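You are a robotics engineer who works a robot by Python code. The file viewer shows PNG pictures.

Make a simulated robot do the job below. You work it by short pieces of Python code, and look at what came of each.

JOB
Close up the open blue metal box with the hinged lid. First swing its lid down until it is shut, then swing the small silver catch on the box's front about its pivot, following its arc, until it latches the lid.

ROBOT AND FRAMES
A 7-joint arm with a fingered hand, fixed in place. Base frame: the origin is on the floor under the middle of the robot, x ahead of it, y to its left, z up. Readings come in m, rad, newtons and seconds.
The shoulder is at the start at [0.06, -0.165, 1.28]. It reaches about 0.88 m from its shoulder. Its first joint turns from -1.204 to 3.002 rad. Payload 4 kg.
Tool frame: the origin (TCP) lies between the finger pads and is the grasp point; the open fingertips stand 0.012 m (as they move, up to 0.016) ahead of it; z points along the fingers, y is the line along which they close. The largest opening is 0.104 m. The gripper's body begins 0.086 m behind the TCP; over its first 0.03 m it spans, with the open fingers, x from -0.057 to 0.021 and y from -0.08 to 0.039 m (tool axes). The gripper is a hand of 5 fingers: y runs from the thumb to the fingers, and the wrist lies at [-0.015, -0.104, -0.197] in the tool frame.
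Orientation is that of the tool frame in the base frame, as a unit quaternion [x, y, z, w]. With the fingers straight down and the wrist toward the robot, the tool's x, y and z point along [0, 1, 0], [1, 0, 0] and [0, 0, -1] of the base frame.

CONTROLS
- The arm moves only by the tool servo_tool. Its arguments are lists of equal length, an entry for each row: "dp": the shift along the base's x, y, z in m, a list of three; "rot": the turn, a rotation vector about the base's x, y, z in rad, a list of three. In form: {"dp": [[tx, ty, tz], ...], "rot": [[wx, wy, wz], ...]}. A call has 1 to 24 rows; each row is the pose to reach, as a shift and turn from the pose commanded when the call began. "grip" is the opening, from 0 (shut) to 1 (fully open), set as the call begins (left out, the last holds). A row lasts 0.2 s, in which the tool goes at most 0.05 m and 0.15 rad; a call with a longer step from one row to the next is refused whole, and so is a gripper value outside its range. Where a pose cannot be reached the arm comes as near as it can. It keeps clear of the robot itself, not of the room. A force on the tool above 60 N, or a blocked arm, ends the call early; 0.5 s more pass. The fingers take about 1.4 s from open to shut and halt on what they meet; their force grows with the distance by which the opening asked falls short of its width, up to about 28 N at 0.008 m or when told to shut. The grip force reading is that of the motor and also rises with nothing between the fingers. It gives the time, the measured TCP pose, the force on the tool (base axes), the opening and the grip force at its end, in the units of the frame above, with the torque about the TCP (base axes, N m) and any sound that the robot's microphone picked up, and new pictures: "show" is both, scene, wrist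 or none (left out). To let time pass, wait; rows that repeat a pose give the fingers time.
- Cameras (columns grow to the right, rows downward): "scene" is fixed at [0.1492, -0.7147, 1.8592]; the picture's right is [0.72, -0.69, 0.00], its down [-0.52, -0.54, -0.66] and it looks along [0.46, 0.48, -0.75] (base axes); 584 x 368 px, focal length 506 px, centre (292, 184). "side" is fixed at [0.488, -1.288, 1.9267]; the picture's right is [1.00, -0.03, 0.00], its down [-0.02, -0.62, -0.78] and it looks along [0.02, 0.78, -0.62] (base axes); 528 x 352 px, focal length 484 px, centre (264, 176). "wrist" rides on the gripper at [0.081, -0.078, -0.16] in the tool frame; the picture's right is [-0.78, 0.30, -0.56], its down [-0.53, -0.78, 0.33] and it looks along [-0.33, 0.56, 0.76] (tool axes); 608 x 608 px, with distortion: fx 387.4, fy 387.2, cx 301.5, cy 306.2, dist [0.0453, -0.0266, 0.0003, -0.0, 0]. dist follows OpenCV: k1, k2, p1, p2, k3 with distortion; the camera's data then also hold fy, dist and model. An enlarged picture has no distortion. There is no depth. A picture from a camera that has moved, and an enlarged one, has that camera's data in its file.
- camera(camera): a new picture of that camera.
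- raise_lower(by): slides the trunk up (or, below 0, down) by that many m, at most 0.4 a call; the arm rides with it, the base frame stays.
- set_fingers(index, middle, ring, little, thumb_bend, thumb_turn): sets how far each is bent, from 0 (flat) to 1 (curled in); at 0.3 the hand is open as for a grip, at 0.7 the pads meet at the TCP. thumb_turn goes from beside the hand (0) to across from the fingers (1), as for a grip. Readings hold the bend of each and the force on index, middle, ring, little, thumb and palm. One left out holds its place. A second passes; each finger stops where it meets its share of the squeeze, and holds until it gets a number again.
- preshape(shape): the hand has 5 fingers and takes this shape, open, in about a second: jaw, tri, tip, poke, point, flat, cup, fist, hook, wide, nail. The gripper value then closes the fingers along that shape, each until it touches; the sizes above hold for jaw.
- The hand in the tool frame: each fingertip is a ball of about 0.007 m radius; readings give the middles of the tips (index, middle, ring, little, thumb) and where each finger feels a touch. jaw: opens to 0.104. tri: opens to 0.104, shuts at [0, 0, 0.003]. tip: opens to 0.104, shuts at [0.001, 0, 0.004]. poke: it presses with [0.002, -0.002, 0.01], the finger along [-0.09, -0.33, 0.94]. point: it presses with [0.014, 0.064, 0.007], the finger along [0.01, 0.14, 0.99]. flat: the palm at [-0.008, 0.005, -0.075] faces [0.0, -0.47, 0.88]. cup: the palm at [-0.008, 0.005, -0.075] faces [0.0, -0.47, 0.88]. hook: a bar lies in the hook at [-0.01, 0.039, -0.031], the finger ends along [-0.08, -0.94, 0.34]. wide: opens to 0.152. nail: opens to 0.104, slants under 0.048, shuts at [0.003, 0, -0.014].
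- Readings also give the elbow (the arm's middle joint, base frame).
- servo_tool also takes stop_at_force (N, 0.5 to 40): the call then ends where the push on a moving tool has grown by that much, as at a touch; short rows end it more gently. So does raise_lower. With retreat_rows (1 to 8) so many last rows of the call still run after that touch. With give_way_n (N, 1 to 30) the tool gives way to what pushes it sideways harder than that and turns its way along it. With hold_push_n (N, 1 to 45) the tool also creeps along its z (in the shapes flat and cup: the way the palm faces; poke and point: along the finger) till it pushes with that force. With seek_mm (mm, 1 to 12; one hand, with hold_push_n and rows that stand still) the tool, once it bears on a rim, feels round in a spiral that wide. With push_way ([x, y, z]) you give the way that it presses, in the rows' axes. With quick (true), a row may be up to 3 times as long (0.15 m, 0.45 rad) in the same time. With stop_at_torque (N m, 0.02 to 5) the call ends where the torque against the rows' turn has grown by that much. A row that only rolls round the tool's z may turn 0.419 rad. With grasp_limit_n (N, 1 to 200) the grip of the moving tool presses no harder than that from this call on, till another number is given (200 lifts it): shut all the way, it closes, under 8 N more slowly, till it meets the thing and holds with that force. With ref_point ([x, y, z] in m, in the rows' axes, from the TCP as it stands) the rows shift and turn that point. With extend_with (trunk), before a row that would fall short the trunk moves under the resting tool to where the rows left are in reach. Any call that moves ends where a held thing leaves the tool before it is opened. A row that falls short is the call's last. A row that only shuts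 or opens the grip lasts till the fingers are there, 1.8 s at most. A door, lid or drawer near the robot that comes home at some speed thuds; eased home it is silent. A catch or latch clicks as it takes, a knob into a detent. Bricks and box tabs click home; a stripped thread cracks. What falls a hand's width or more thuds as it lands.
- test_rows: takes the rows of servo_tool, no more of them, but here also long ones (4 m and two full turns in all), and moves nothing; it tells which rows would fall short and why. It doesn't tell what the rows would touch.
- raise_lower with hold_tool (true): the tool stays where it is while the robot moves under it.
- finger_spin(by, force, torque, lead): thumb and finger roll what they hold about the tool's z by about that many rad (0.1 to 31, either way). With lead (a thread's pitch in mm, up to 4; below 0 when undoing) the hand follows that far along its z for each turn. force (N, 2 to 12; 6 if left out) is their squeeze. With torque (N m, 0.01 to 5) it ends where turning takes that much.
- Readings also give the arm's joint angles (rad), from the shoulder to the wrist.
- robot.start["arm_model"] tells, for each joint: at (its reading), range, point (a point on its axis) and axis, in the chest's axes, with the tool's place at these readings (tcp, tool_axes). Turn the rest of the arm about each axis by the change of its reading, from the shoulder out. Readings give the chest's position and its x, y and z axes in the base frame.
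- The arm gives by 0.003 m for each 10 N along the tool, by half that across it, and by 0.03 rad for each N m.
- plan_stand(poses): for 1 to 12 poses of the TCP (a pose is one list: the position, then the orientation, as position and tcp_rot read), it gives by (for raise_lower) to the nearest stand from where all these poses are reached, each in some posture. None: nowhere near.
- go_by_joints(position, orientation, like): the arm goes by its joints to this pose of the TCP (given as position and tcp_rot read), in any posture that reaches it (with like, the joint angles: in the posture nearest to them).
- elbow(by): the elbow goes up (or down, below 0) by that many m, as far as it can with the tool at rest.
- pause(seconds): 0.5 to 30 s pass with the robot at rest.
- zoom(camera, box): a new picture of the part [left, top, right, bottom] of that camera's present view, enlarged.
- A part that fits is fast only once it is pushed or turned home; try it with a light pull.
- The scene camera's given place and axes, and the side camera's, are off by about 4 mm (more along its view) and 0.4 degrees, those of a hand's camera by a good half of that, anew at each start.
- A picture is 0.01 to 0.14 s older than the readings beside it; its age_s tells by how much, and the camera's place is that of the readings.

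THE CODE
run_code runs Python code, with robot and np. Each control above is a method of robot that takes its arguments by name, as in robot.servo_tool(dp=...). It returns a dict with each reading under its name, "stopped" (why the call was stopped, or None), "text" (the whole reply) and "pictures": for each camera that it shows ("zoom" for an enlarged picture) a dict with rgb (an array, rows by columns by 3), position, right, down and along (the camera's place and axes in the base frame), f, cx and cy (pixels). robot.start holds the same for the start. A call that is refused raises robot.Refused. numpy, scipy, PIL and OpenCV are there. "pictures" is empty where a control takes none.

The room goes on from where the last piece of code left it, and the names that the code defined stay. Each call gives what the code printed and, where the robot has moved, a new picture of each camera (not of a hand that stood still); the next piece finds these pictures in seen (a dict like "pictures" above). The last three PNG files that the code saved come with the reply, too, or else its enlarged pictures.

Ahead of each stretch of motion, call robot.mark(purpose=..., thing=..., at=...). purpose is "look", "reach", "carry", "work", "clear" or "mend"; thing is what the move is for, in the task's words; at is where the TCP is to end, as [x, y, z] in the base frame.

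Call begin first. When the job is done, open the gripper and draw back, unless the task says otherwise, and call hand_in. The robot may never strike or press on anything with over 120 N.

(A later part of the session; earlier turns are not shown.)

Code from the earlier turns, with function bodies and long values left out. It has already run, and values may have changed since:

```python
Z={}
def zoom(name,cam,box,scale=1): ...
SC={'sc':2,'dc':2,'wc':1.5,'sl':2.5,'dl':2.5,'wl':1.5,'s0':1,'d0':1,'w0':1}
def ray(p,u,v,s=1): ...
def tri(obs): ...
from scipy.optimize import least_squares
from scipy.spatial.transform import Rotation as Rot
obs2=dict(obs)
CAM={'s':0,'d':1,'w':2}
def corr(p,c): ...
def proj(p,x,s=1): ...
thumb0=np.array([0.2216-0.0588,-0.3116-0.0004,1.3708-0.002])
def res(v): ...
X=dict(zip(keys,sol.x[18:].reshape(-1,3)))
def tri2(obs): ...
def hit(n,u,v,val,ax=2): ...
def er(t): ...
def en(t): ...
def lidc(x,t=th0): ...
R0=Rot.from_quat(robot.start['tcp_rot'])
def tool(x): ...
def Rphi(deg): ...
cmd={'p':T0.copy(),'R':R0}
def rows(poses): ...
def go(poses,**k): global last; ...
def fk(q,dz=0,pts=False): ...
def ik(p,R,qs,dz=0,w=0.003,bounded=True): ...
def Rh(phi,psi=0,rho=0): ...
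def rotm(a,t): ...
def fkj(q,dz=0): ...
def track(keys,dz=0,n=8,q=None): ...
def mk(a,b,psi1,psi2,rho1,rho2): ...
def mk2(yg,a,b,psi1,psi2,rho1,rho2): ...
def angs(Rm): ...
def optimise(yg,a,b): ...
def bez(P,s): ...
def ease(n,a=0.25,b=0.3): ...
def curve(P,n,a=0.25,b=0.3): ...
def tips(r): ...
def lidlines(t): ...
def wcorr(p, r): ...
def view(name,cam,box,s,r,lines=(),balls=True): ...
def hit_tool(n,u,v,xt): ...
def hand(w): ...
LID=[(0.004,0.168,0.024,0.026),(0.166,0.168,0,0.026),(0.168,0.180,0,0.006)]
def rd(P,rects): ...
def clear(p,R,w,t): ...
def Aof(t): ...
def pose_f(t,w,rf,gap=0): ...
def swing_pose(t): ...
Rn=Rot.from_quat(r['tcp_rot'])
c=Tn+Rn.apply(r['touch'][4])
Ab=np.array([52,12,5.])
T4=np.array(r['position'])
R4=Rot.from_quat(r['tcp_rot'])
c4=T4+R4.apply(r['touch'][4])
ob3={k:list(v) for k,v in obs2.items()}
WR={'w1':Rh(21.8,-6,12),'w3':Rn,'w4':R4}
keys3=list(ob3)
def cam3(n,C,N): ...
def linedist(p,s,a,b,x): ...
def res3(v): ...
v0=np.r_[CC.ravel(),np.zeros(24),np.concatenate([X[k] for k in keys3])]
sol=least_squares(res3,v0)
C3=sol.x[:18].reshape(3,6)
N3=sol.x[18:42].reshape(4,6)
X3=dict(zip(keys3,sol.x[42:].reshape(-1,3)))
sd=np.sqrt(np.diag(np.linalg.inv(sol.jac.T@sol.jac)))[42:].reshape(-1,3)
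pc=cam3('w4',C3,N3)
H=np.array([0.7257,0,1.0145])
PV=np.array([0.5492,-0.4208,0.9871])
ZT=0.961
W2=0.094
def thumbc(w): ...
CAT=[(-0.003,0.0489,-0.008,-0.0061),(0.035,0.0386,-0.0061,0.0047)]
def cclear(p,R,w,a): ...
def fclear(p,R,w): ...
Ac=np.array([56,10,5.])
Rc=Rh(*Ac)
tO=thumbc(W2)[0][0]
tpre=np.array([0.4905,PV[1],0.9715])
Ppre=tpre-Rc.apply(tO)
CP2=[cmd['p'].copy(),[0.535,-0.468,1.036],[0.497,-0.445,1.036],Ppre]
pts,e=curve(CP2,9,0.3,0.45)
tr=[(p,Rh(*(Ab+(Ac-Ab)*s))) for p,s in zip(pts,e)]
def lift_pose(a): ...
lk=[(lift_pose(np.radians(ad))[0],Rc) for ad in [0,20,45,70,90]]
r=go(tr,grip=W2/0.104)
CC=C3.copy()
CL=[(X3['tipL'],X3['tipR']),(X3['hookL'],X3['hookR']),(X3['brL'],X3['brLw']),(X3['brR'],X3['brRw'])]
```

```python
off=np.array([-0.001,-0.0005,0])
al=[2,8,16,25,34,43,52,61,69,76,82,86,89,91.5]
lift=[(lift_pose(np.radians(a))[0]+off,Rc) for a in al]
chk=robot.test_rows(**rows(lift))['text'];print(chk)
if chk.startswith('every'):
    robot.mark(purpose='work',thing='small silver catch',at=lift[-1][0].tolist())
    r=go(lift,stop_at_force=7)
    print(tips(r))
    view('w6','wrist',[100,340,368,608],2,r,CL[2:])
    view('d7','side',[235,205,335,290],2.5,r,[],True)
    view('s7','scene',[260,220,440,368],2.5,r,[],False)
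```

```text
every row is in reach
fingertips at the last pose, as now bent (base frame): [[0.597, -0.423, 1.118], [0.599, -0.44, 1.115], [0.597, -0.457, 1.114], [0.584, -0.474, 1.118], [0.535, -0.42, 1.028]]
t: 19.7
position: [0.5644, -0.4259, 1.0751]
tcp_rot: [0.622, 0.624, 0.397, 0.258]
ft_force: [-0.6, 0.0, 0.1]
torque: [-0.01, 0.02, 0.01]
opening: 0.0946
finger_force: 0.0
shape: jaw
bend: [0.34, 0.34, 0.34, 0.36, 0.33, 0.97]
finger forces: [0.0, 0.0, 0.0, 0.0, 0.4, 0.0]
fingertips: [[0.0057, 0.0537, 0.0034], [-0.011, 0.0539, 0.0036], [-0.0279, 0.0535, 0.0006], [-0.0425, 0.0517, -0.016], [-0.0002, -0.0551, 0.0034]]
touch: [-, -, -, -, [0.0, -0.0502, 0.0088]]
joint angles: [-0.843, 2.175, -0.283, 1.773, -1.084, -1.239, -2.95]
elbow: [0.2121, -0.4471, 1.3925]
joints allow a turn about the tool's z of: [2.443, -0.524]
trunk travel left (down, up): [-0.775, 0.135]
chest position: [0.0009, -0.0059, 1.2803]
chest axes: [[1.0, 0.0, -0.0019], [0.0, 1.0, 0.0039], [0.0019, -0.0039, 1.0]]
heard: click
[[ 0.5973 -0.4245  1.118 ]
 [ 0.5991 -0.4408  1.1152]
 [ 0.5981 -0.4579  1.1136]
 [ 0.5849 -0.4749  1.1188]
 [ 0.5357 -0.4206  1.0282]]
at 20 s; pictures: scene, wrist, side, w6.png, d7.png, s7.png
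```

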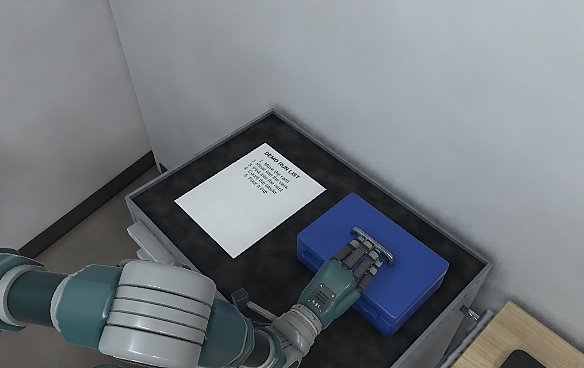

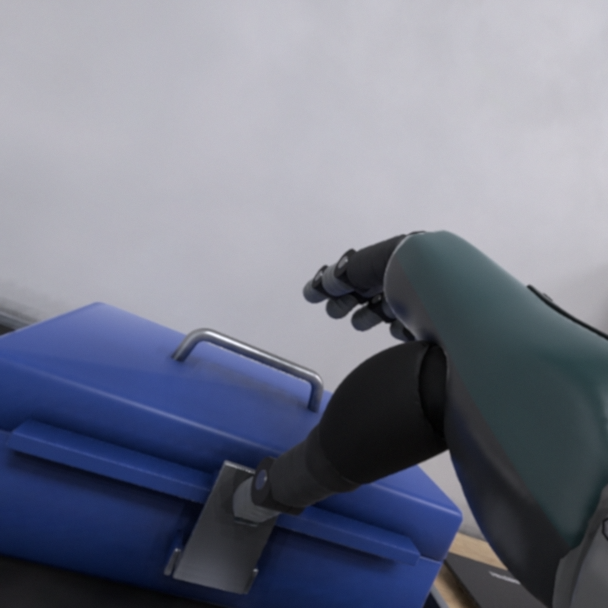

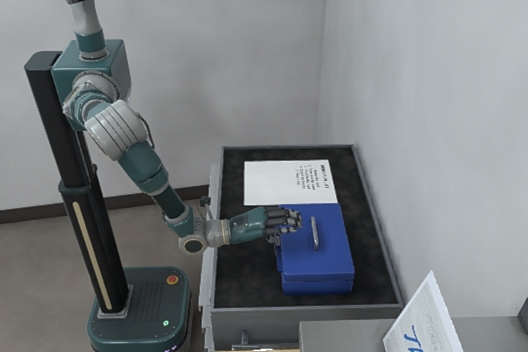

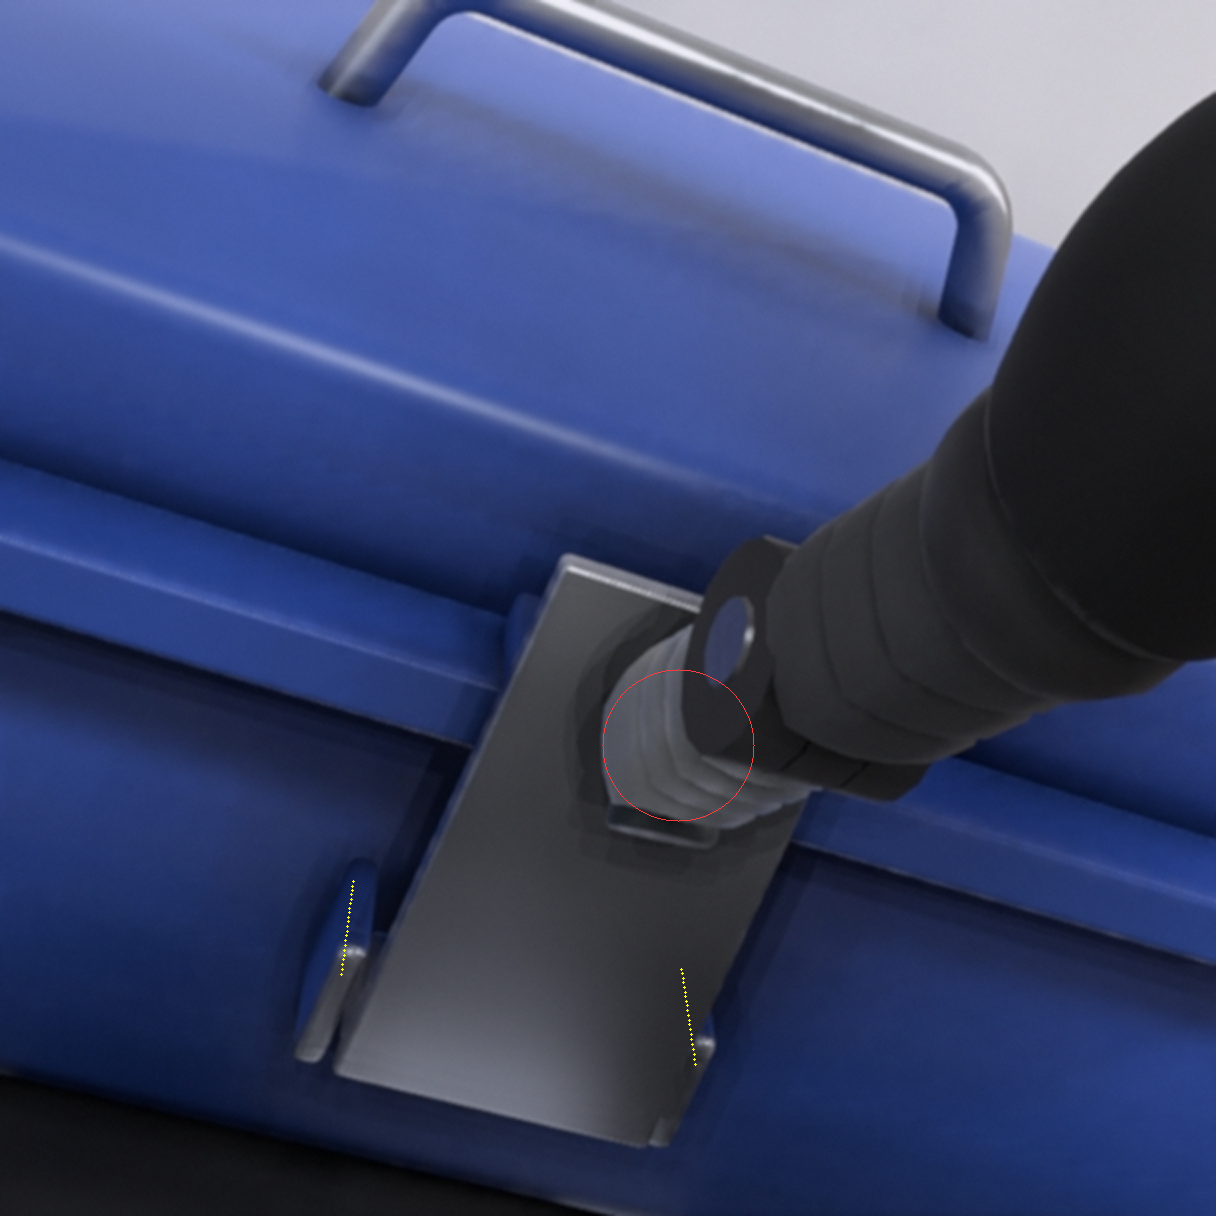

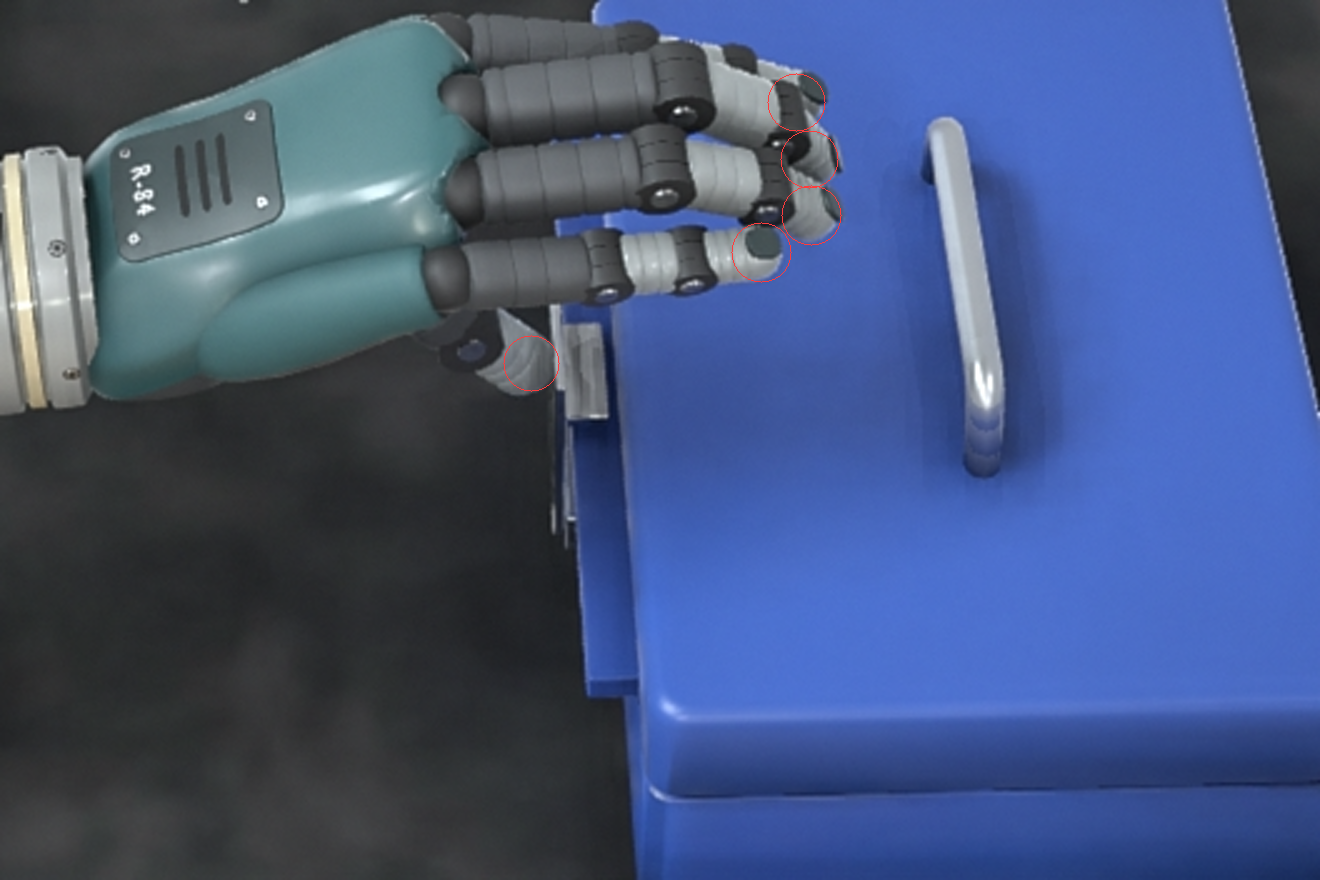

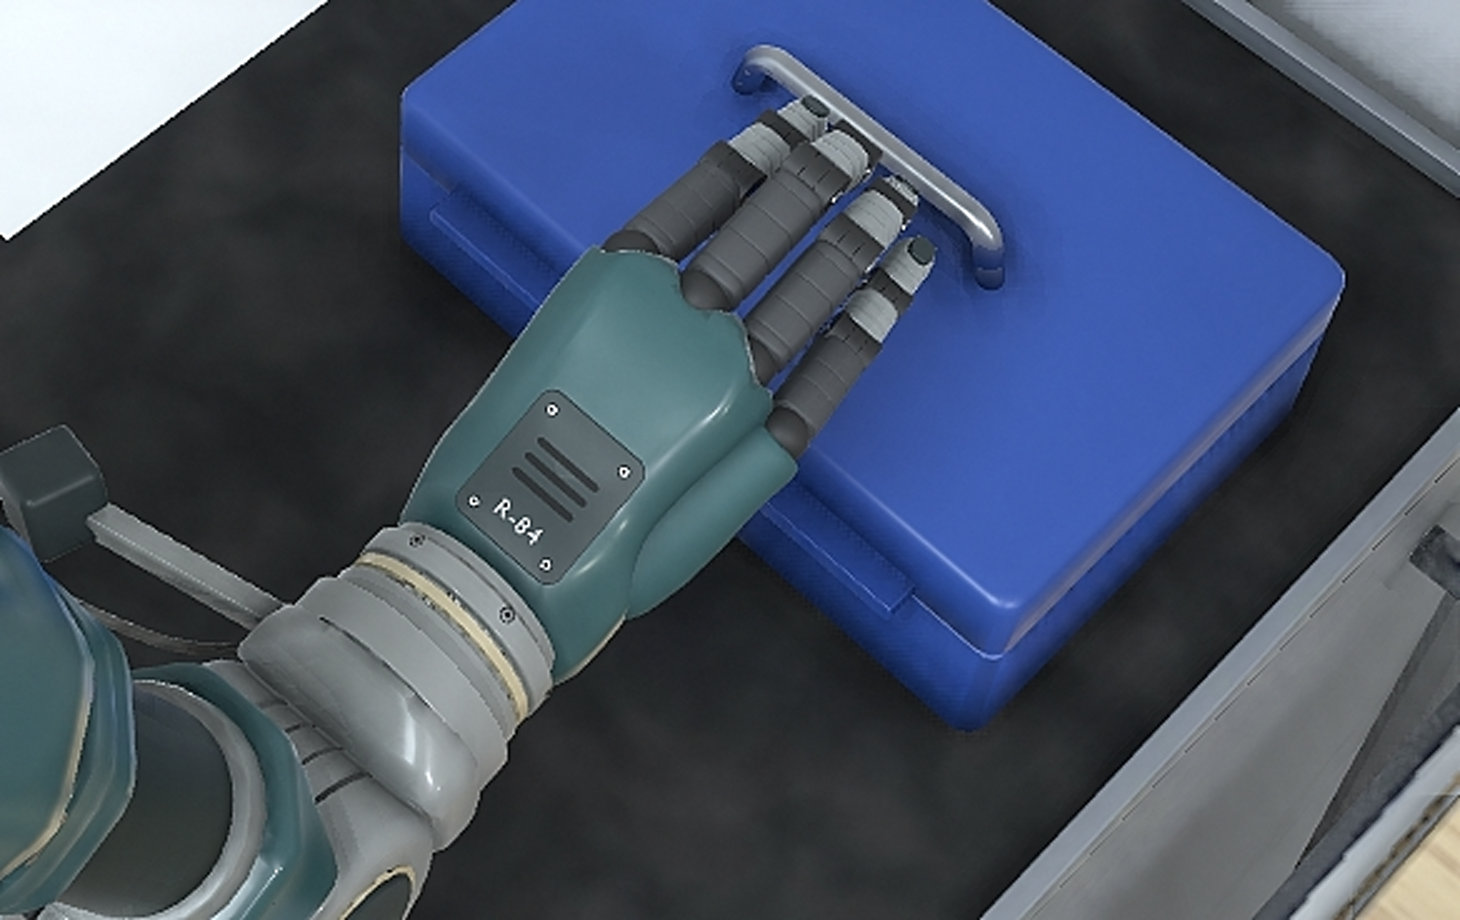

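```python
def catl(a):
    P=lambda u,v,y:PV+er(a)*u+en(a)*v+[0,y,0]
    return [(P(-0.003,-0.008,-0.0157),P(0.0489,-0.008,-0.0157)),(P(0.0386,0.0047,-0.0157),P(0.0386,0.0047,0.0157))]
view('d8','side',[262,226,298,262],2.5,r,catl(np.pi/2),False)
view('d9','side',[262,226,298,262],2.5,r,[],False)
print(hit('w6',566,566,PV[1]+0.0157,1),hit('w6',337,1070,PV[1]+0.0157,1))
```

```text
[ 0.54   -0.4051  1.0388] [ 0.5398 -0.4051  0.9874]
at 20 s; pictures: d8.png, d9.png
```

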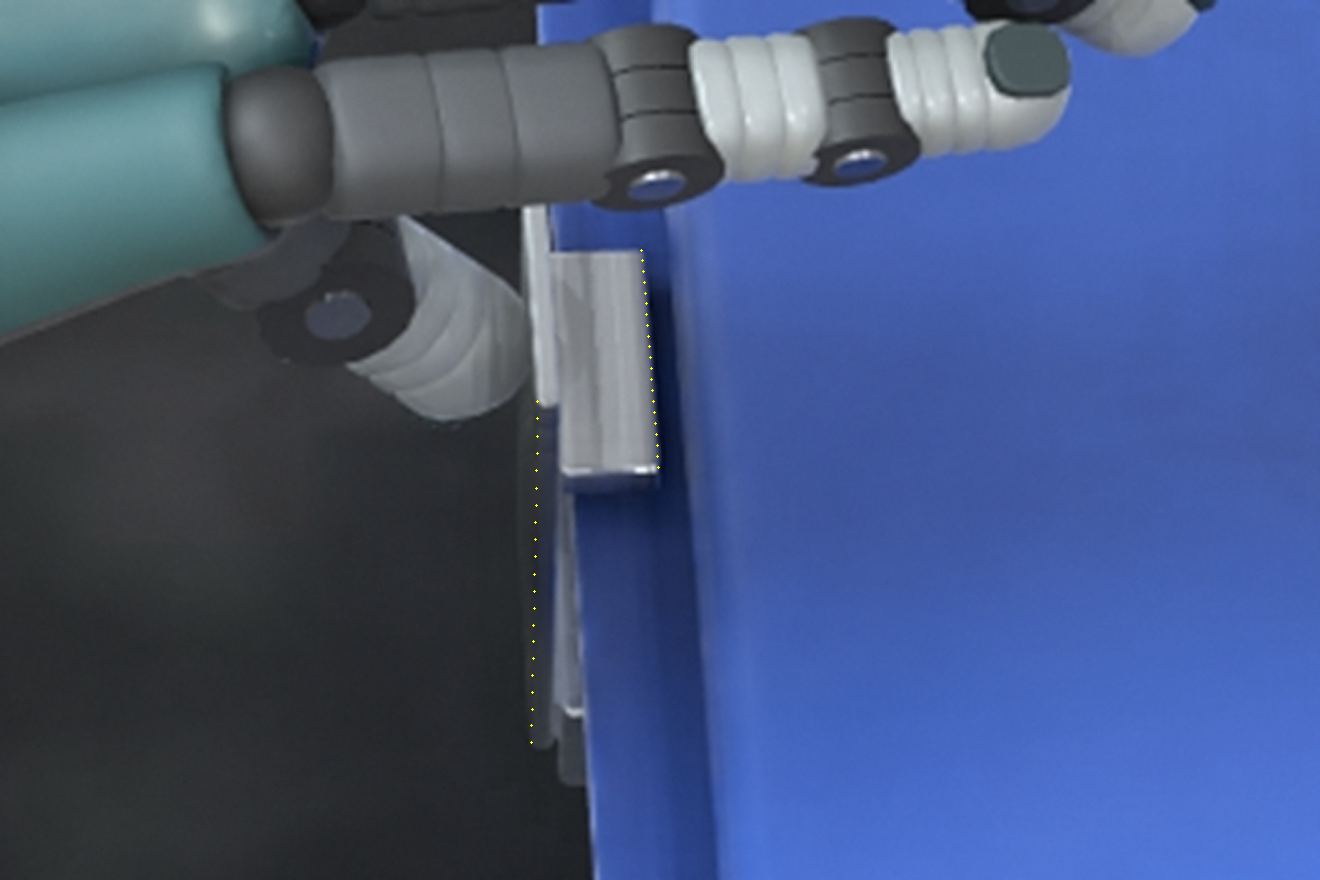

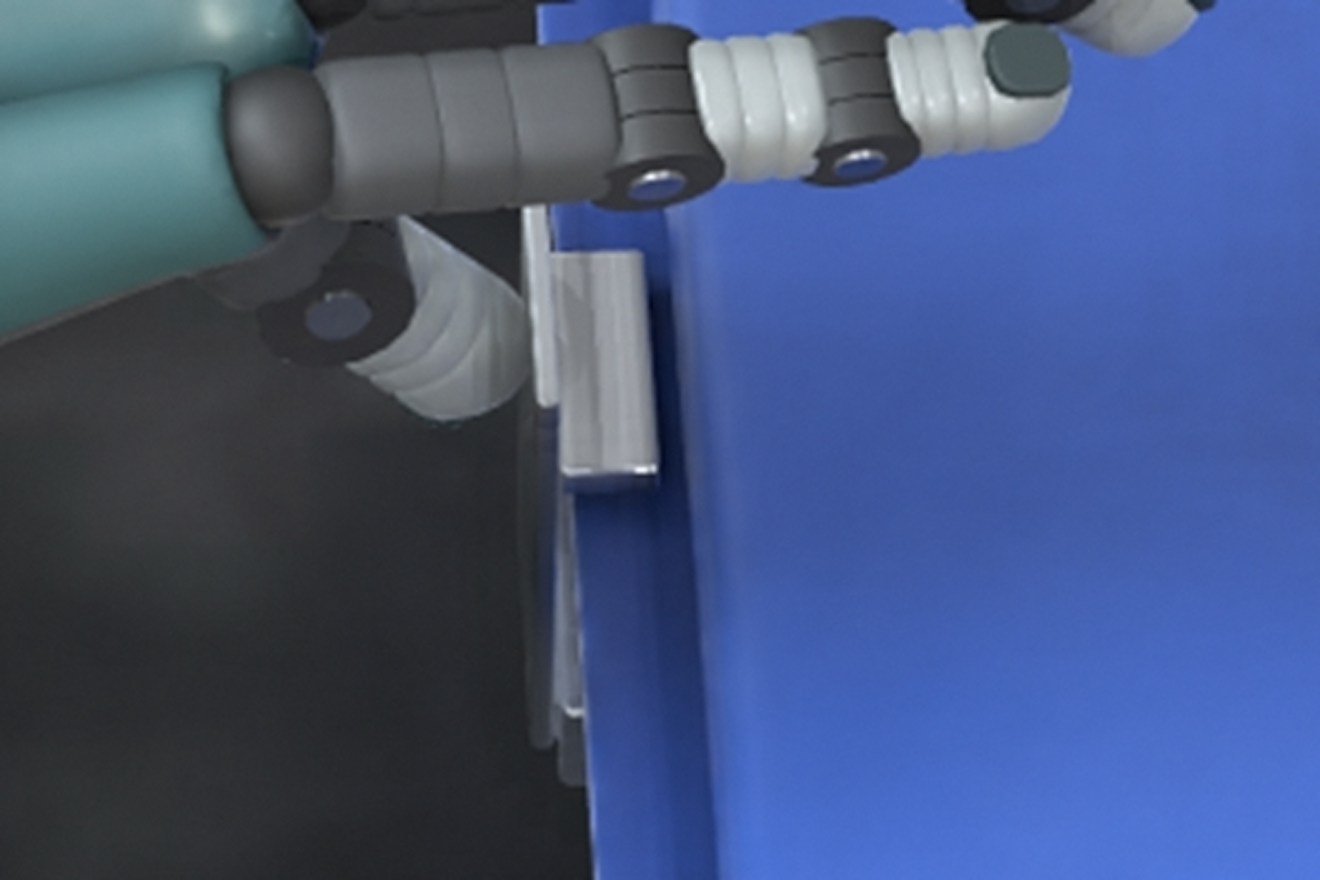

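```python
PE=np.array([0.47,-0.43,1.17])
pts,e=curve([cmd['p'].copy(),cmd['p']+[-0.04,0,0.012],PE],7,0.35,0.4)
back=[(p,Rh(*(Ac+(np.array([48,10,5])-Ac)*s))) for p,s in zip(pts,e)]
chk=robot.test_rows(**rows(back))['text'];print(chk)
if chk.startswith('every'):
    robot.mark(purpose='clear',thing='small silver catch',at=PE.tolist())
    r=go(back,grip=1.0)
    view('d10','side',[262,226,298,262],2,r,catl(np.pi/2),False)
    view('d11','side',[235,190,375,305],2,r,[],False)
    view('s8','scene',[280,185,460,345],2,r,[],False)
```

```text
every row is in reach
fingertips at the last pose, as now bent (base frame): [[0.51, -0.427, 1.208], [0.511, -0.444, 1.205], [0.509, -0.461, 1.205], [0.497, -0.477, 1.212], [0.435, -0.424, 1.128]]
t: 21.6
position: [0.4713, -0.4297, 1.1692]
tcp_rot: [0.65, 0.64, 0.35, 0.216]
ft_force: [0.9, 0.1, -0.2]
torque: [0.0, 0.0, -0.02]
opening: 0.101
finger_force: 0.0
shape: jaw
bend: [0.31, 0.3, 0.3, 0.3, 0.32, 0.97]
finger forces: [0.0, 0.1, 0.1, 0.0, 0.0, 0.0]
fingertips: [[0.0059, 0.0578, 0.0027], [-0.0112, 0.0588, 0.0034], [-0.0283, 0.0594, 0.0004], [-0.0427, 0.0577, -0.0189], [-0.0004, -0.0591, 0.002]]
joint angles: [-0.272, 2.424, -0.84, 2.105, -1.194, -1.154, -2.773]
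elbow: [0.1371, -0.4028, 1.5116]
joints allow a turn about the tool's z of: [1.745, -1.745]
trunk travel left (down, up): [-0.775, 0.135]
chest position: [0.0015, -0.0051, 1.2808]
chest axes: [[1.0, -0.0001, -0.0013], [0.0001, 1.0, 0.0037], [0.0013, -0.0037, 1.0]]
at 22 s; pictures: scene, wrist, side, d10.png, d11.png, s8.png
```

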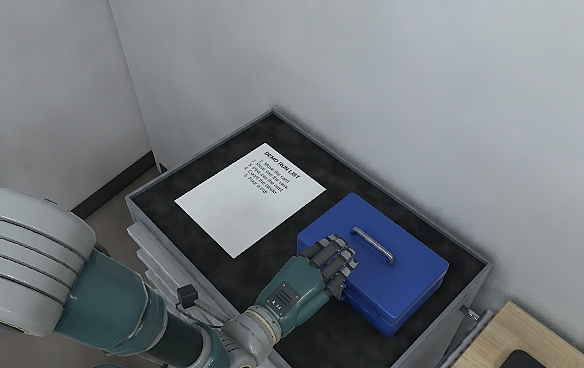

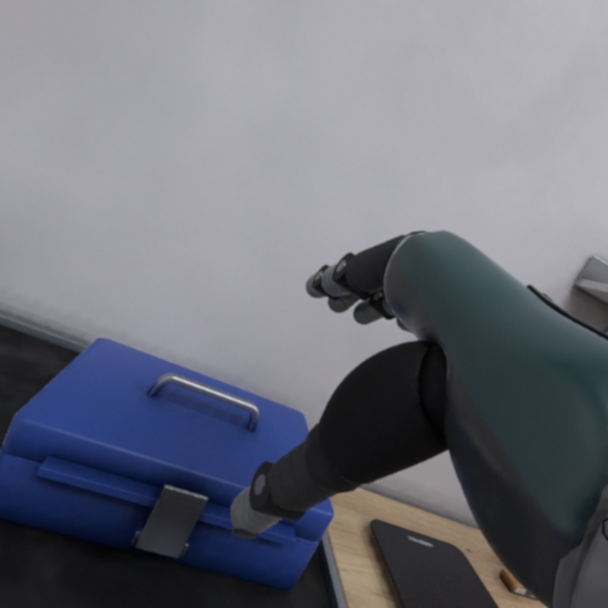

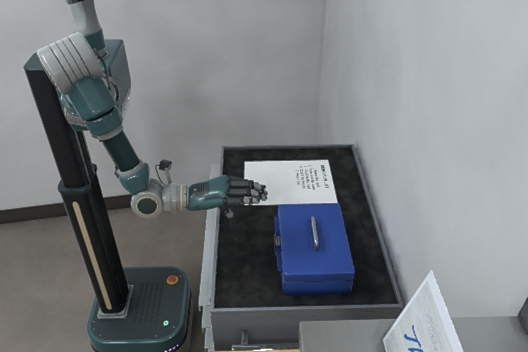

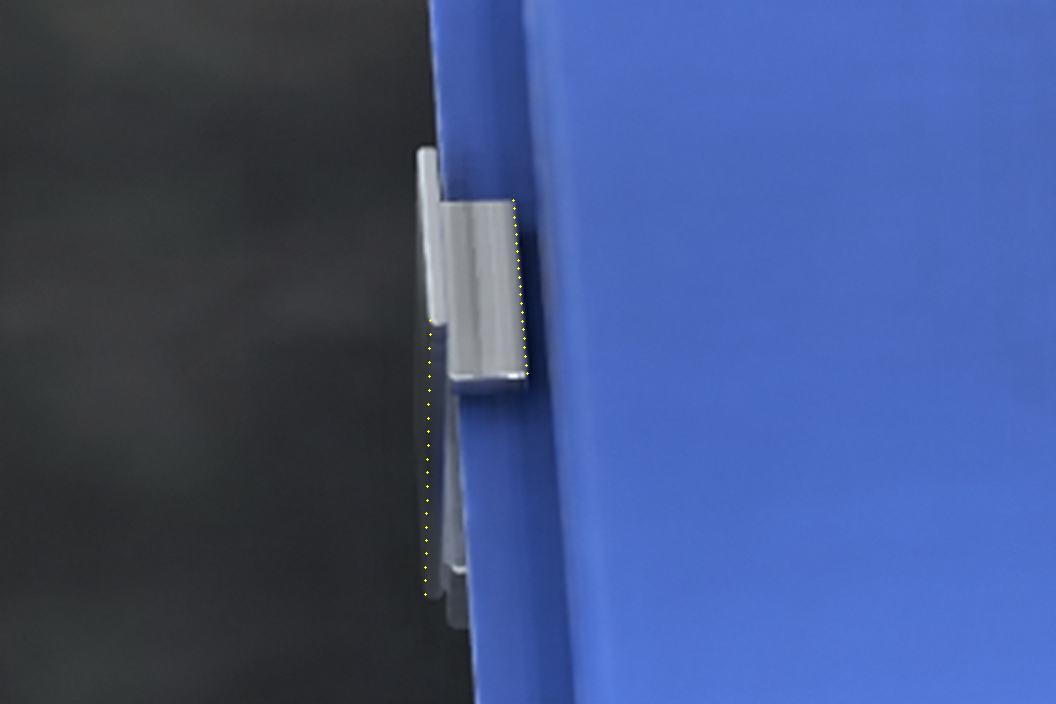

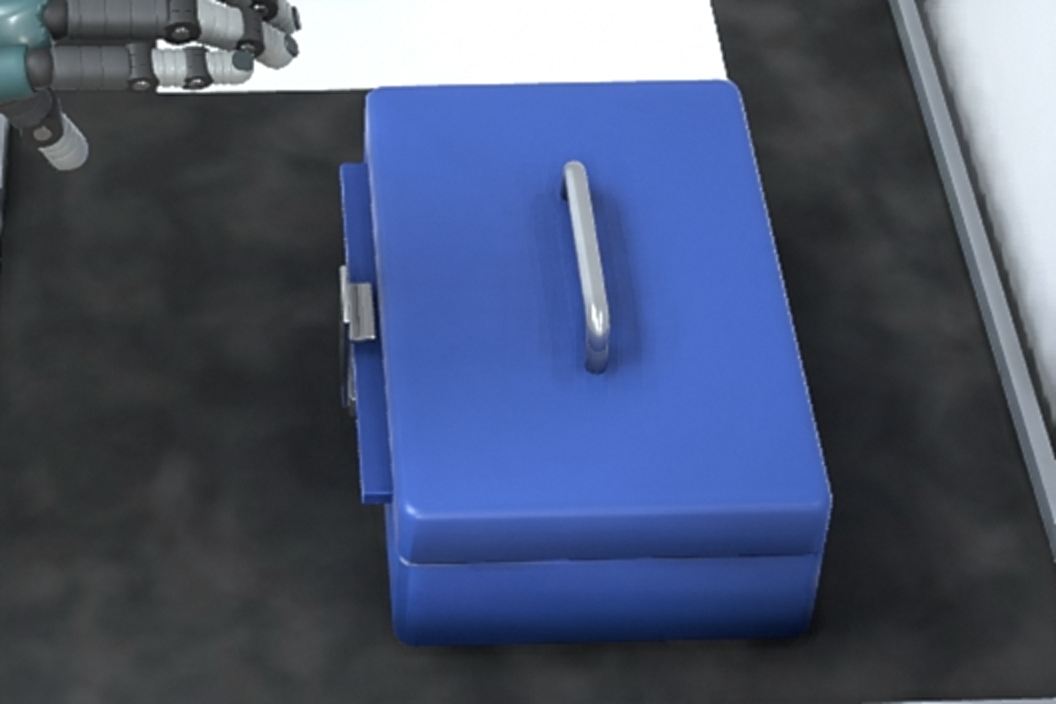

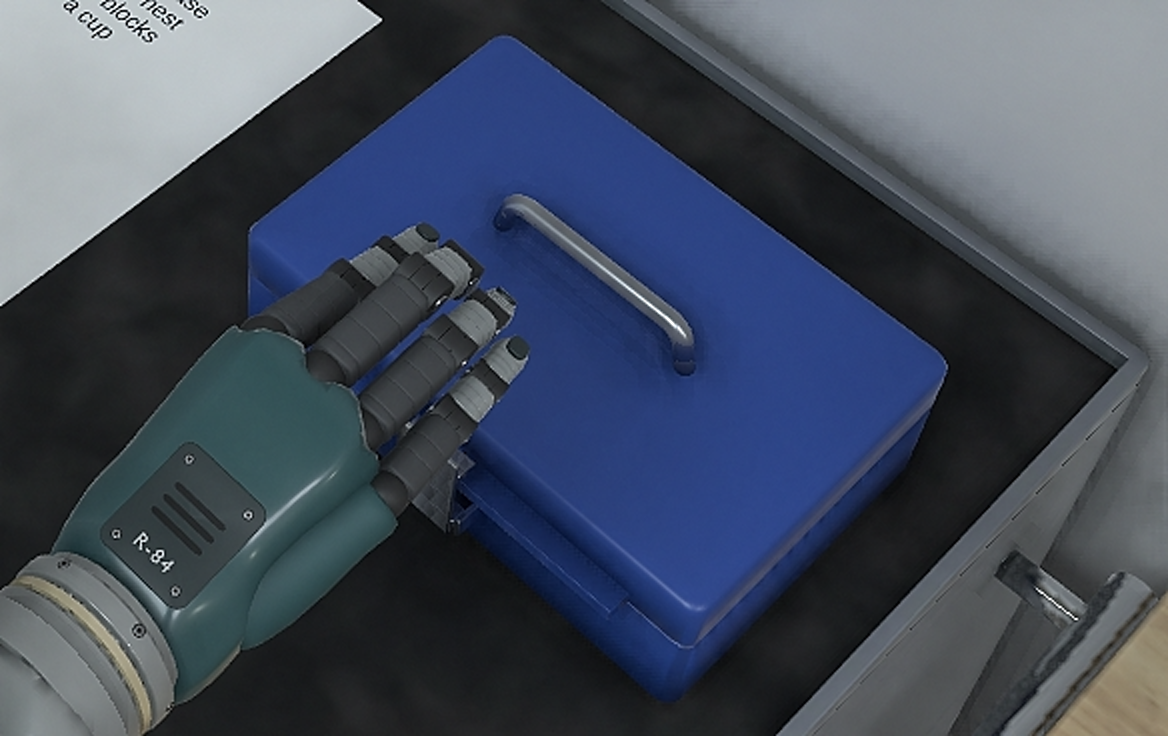

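Request:
hand_in()

```text
Handed in.
```

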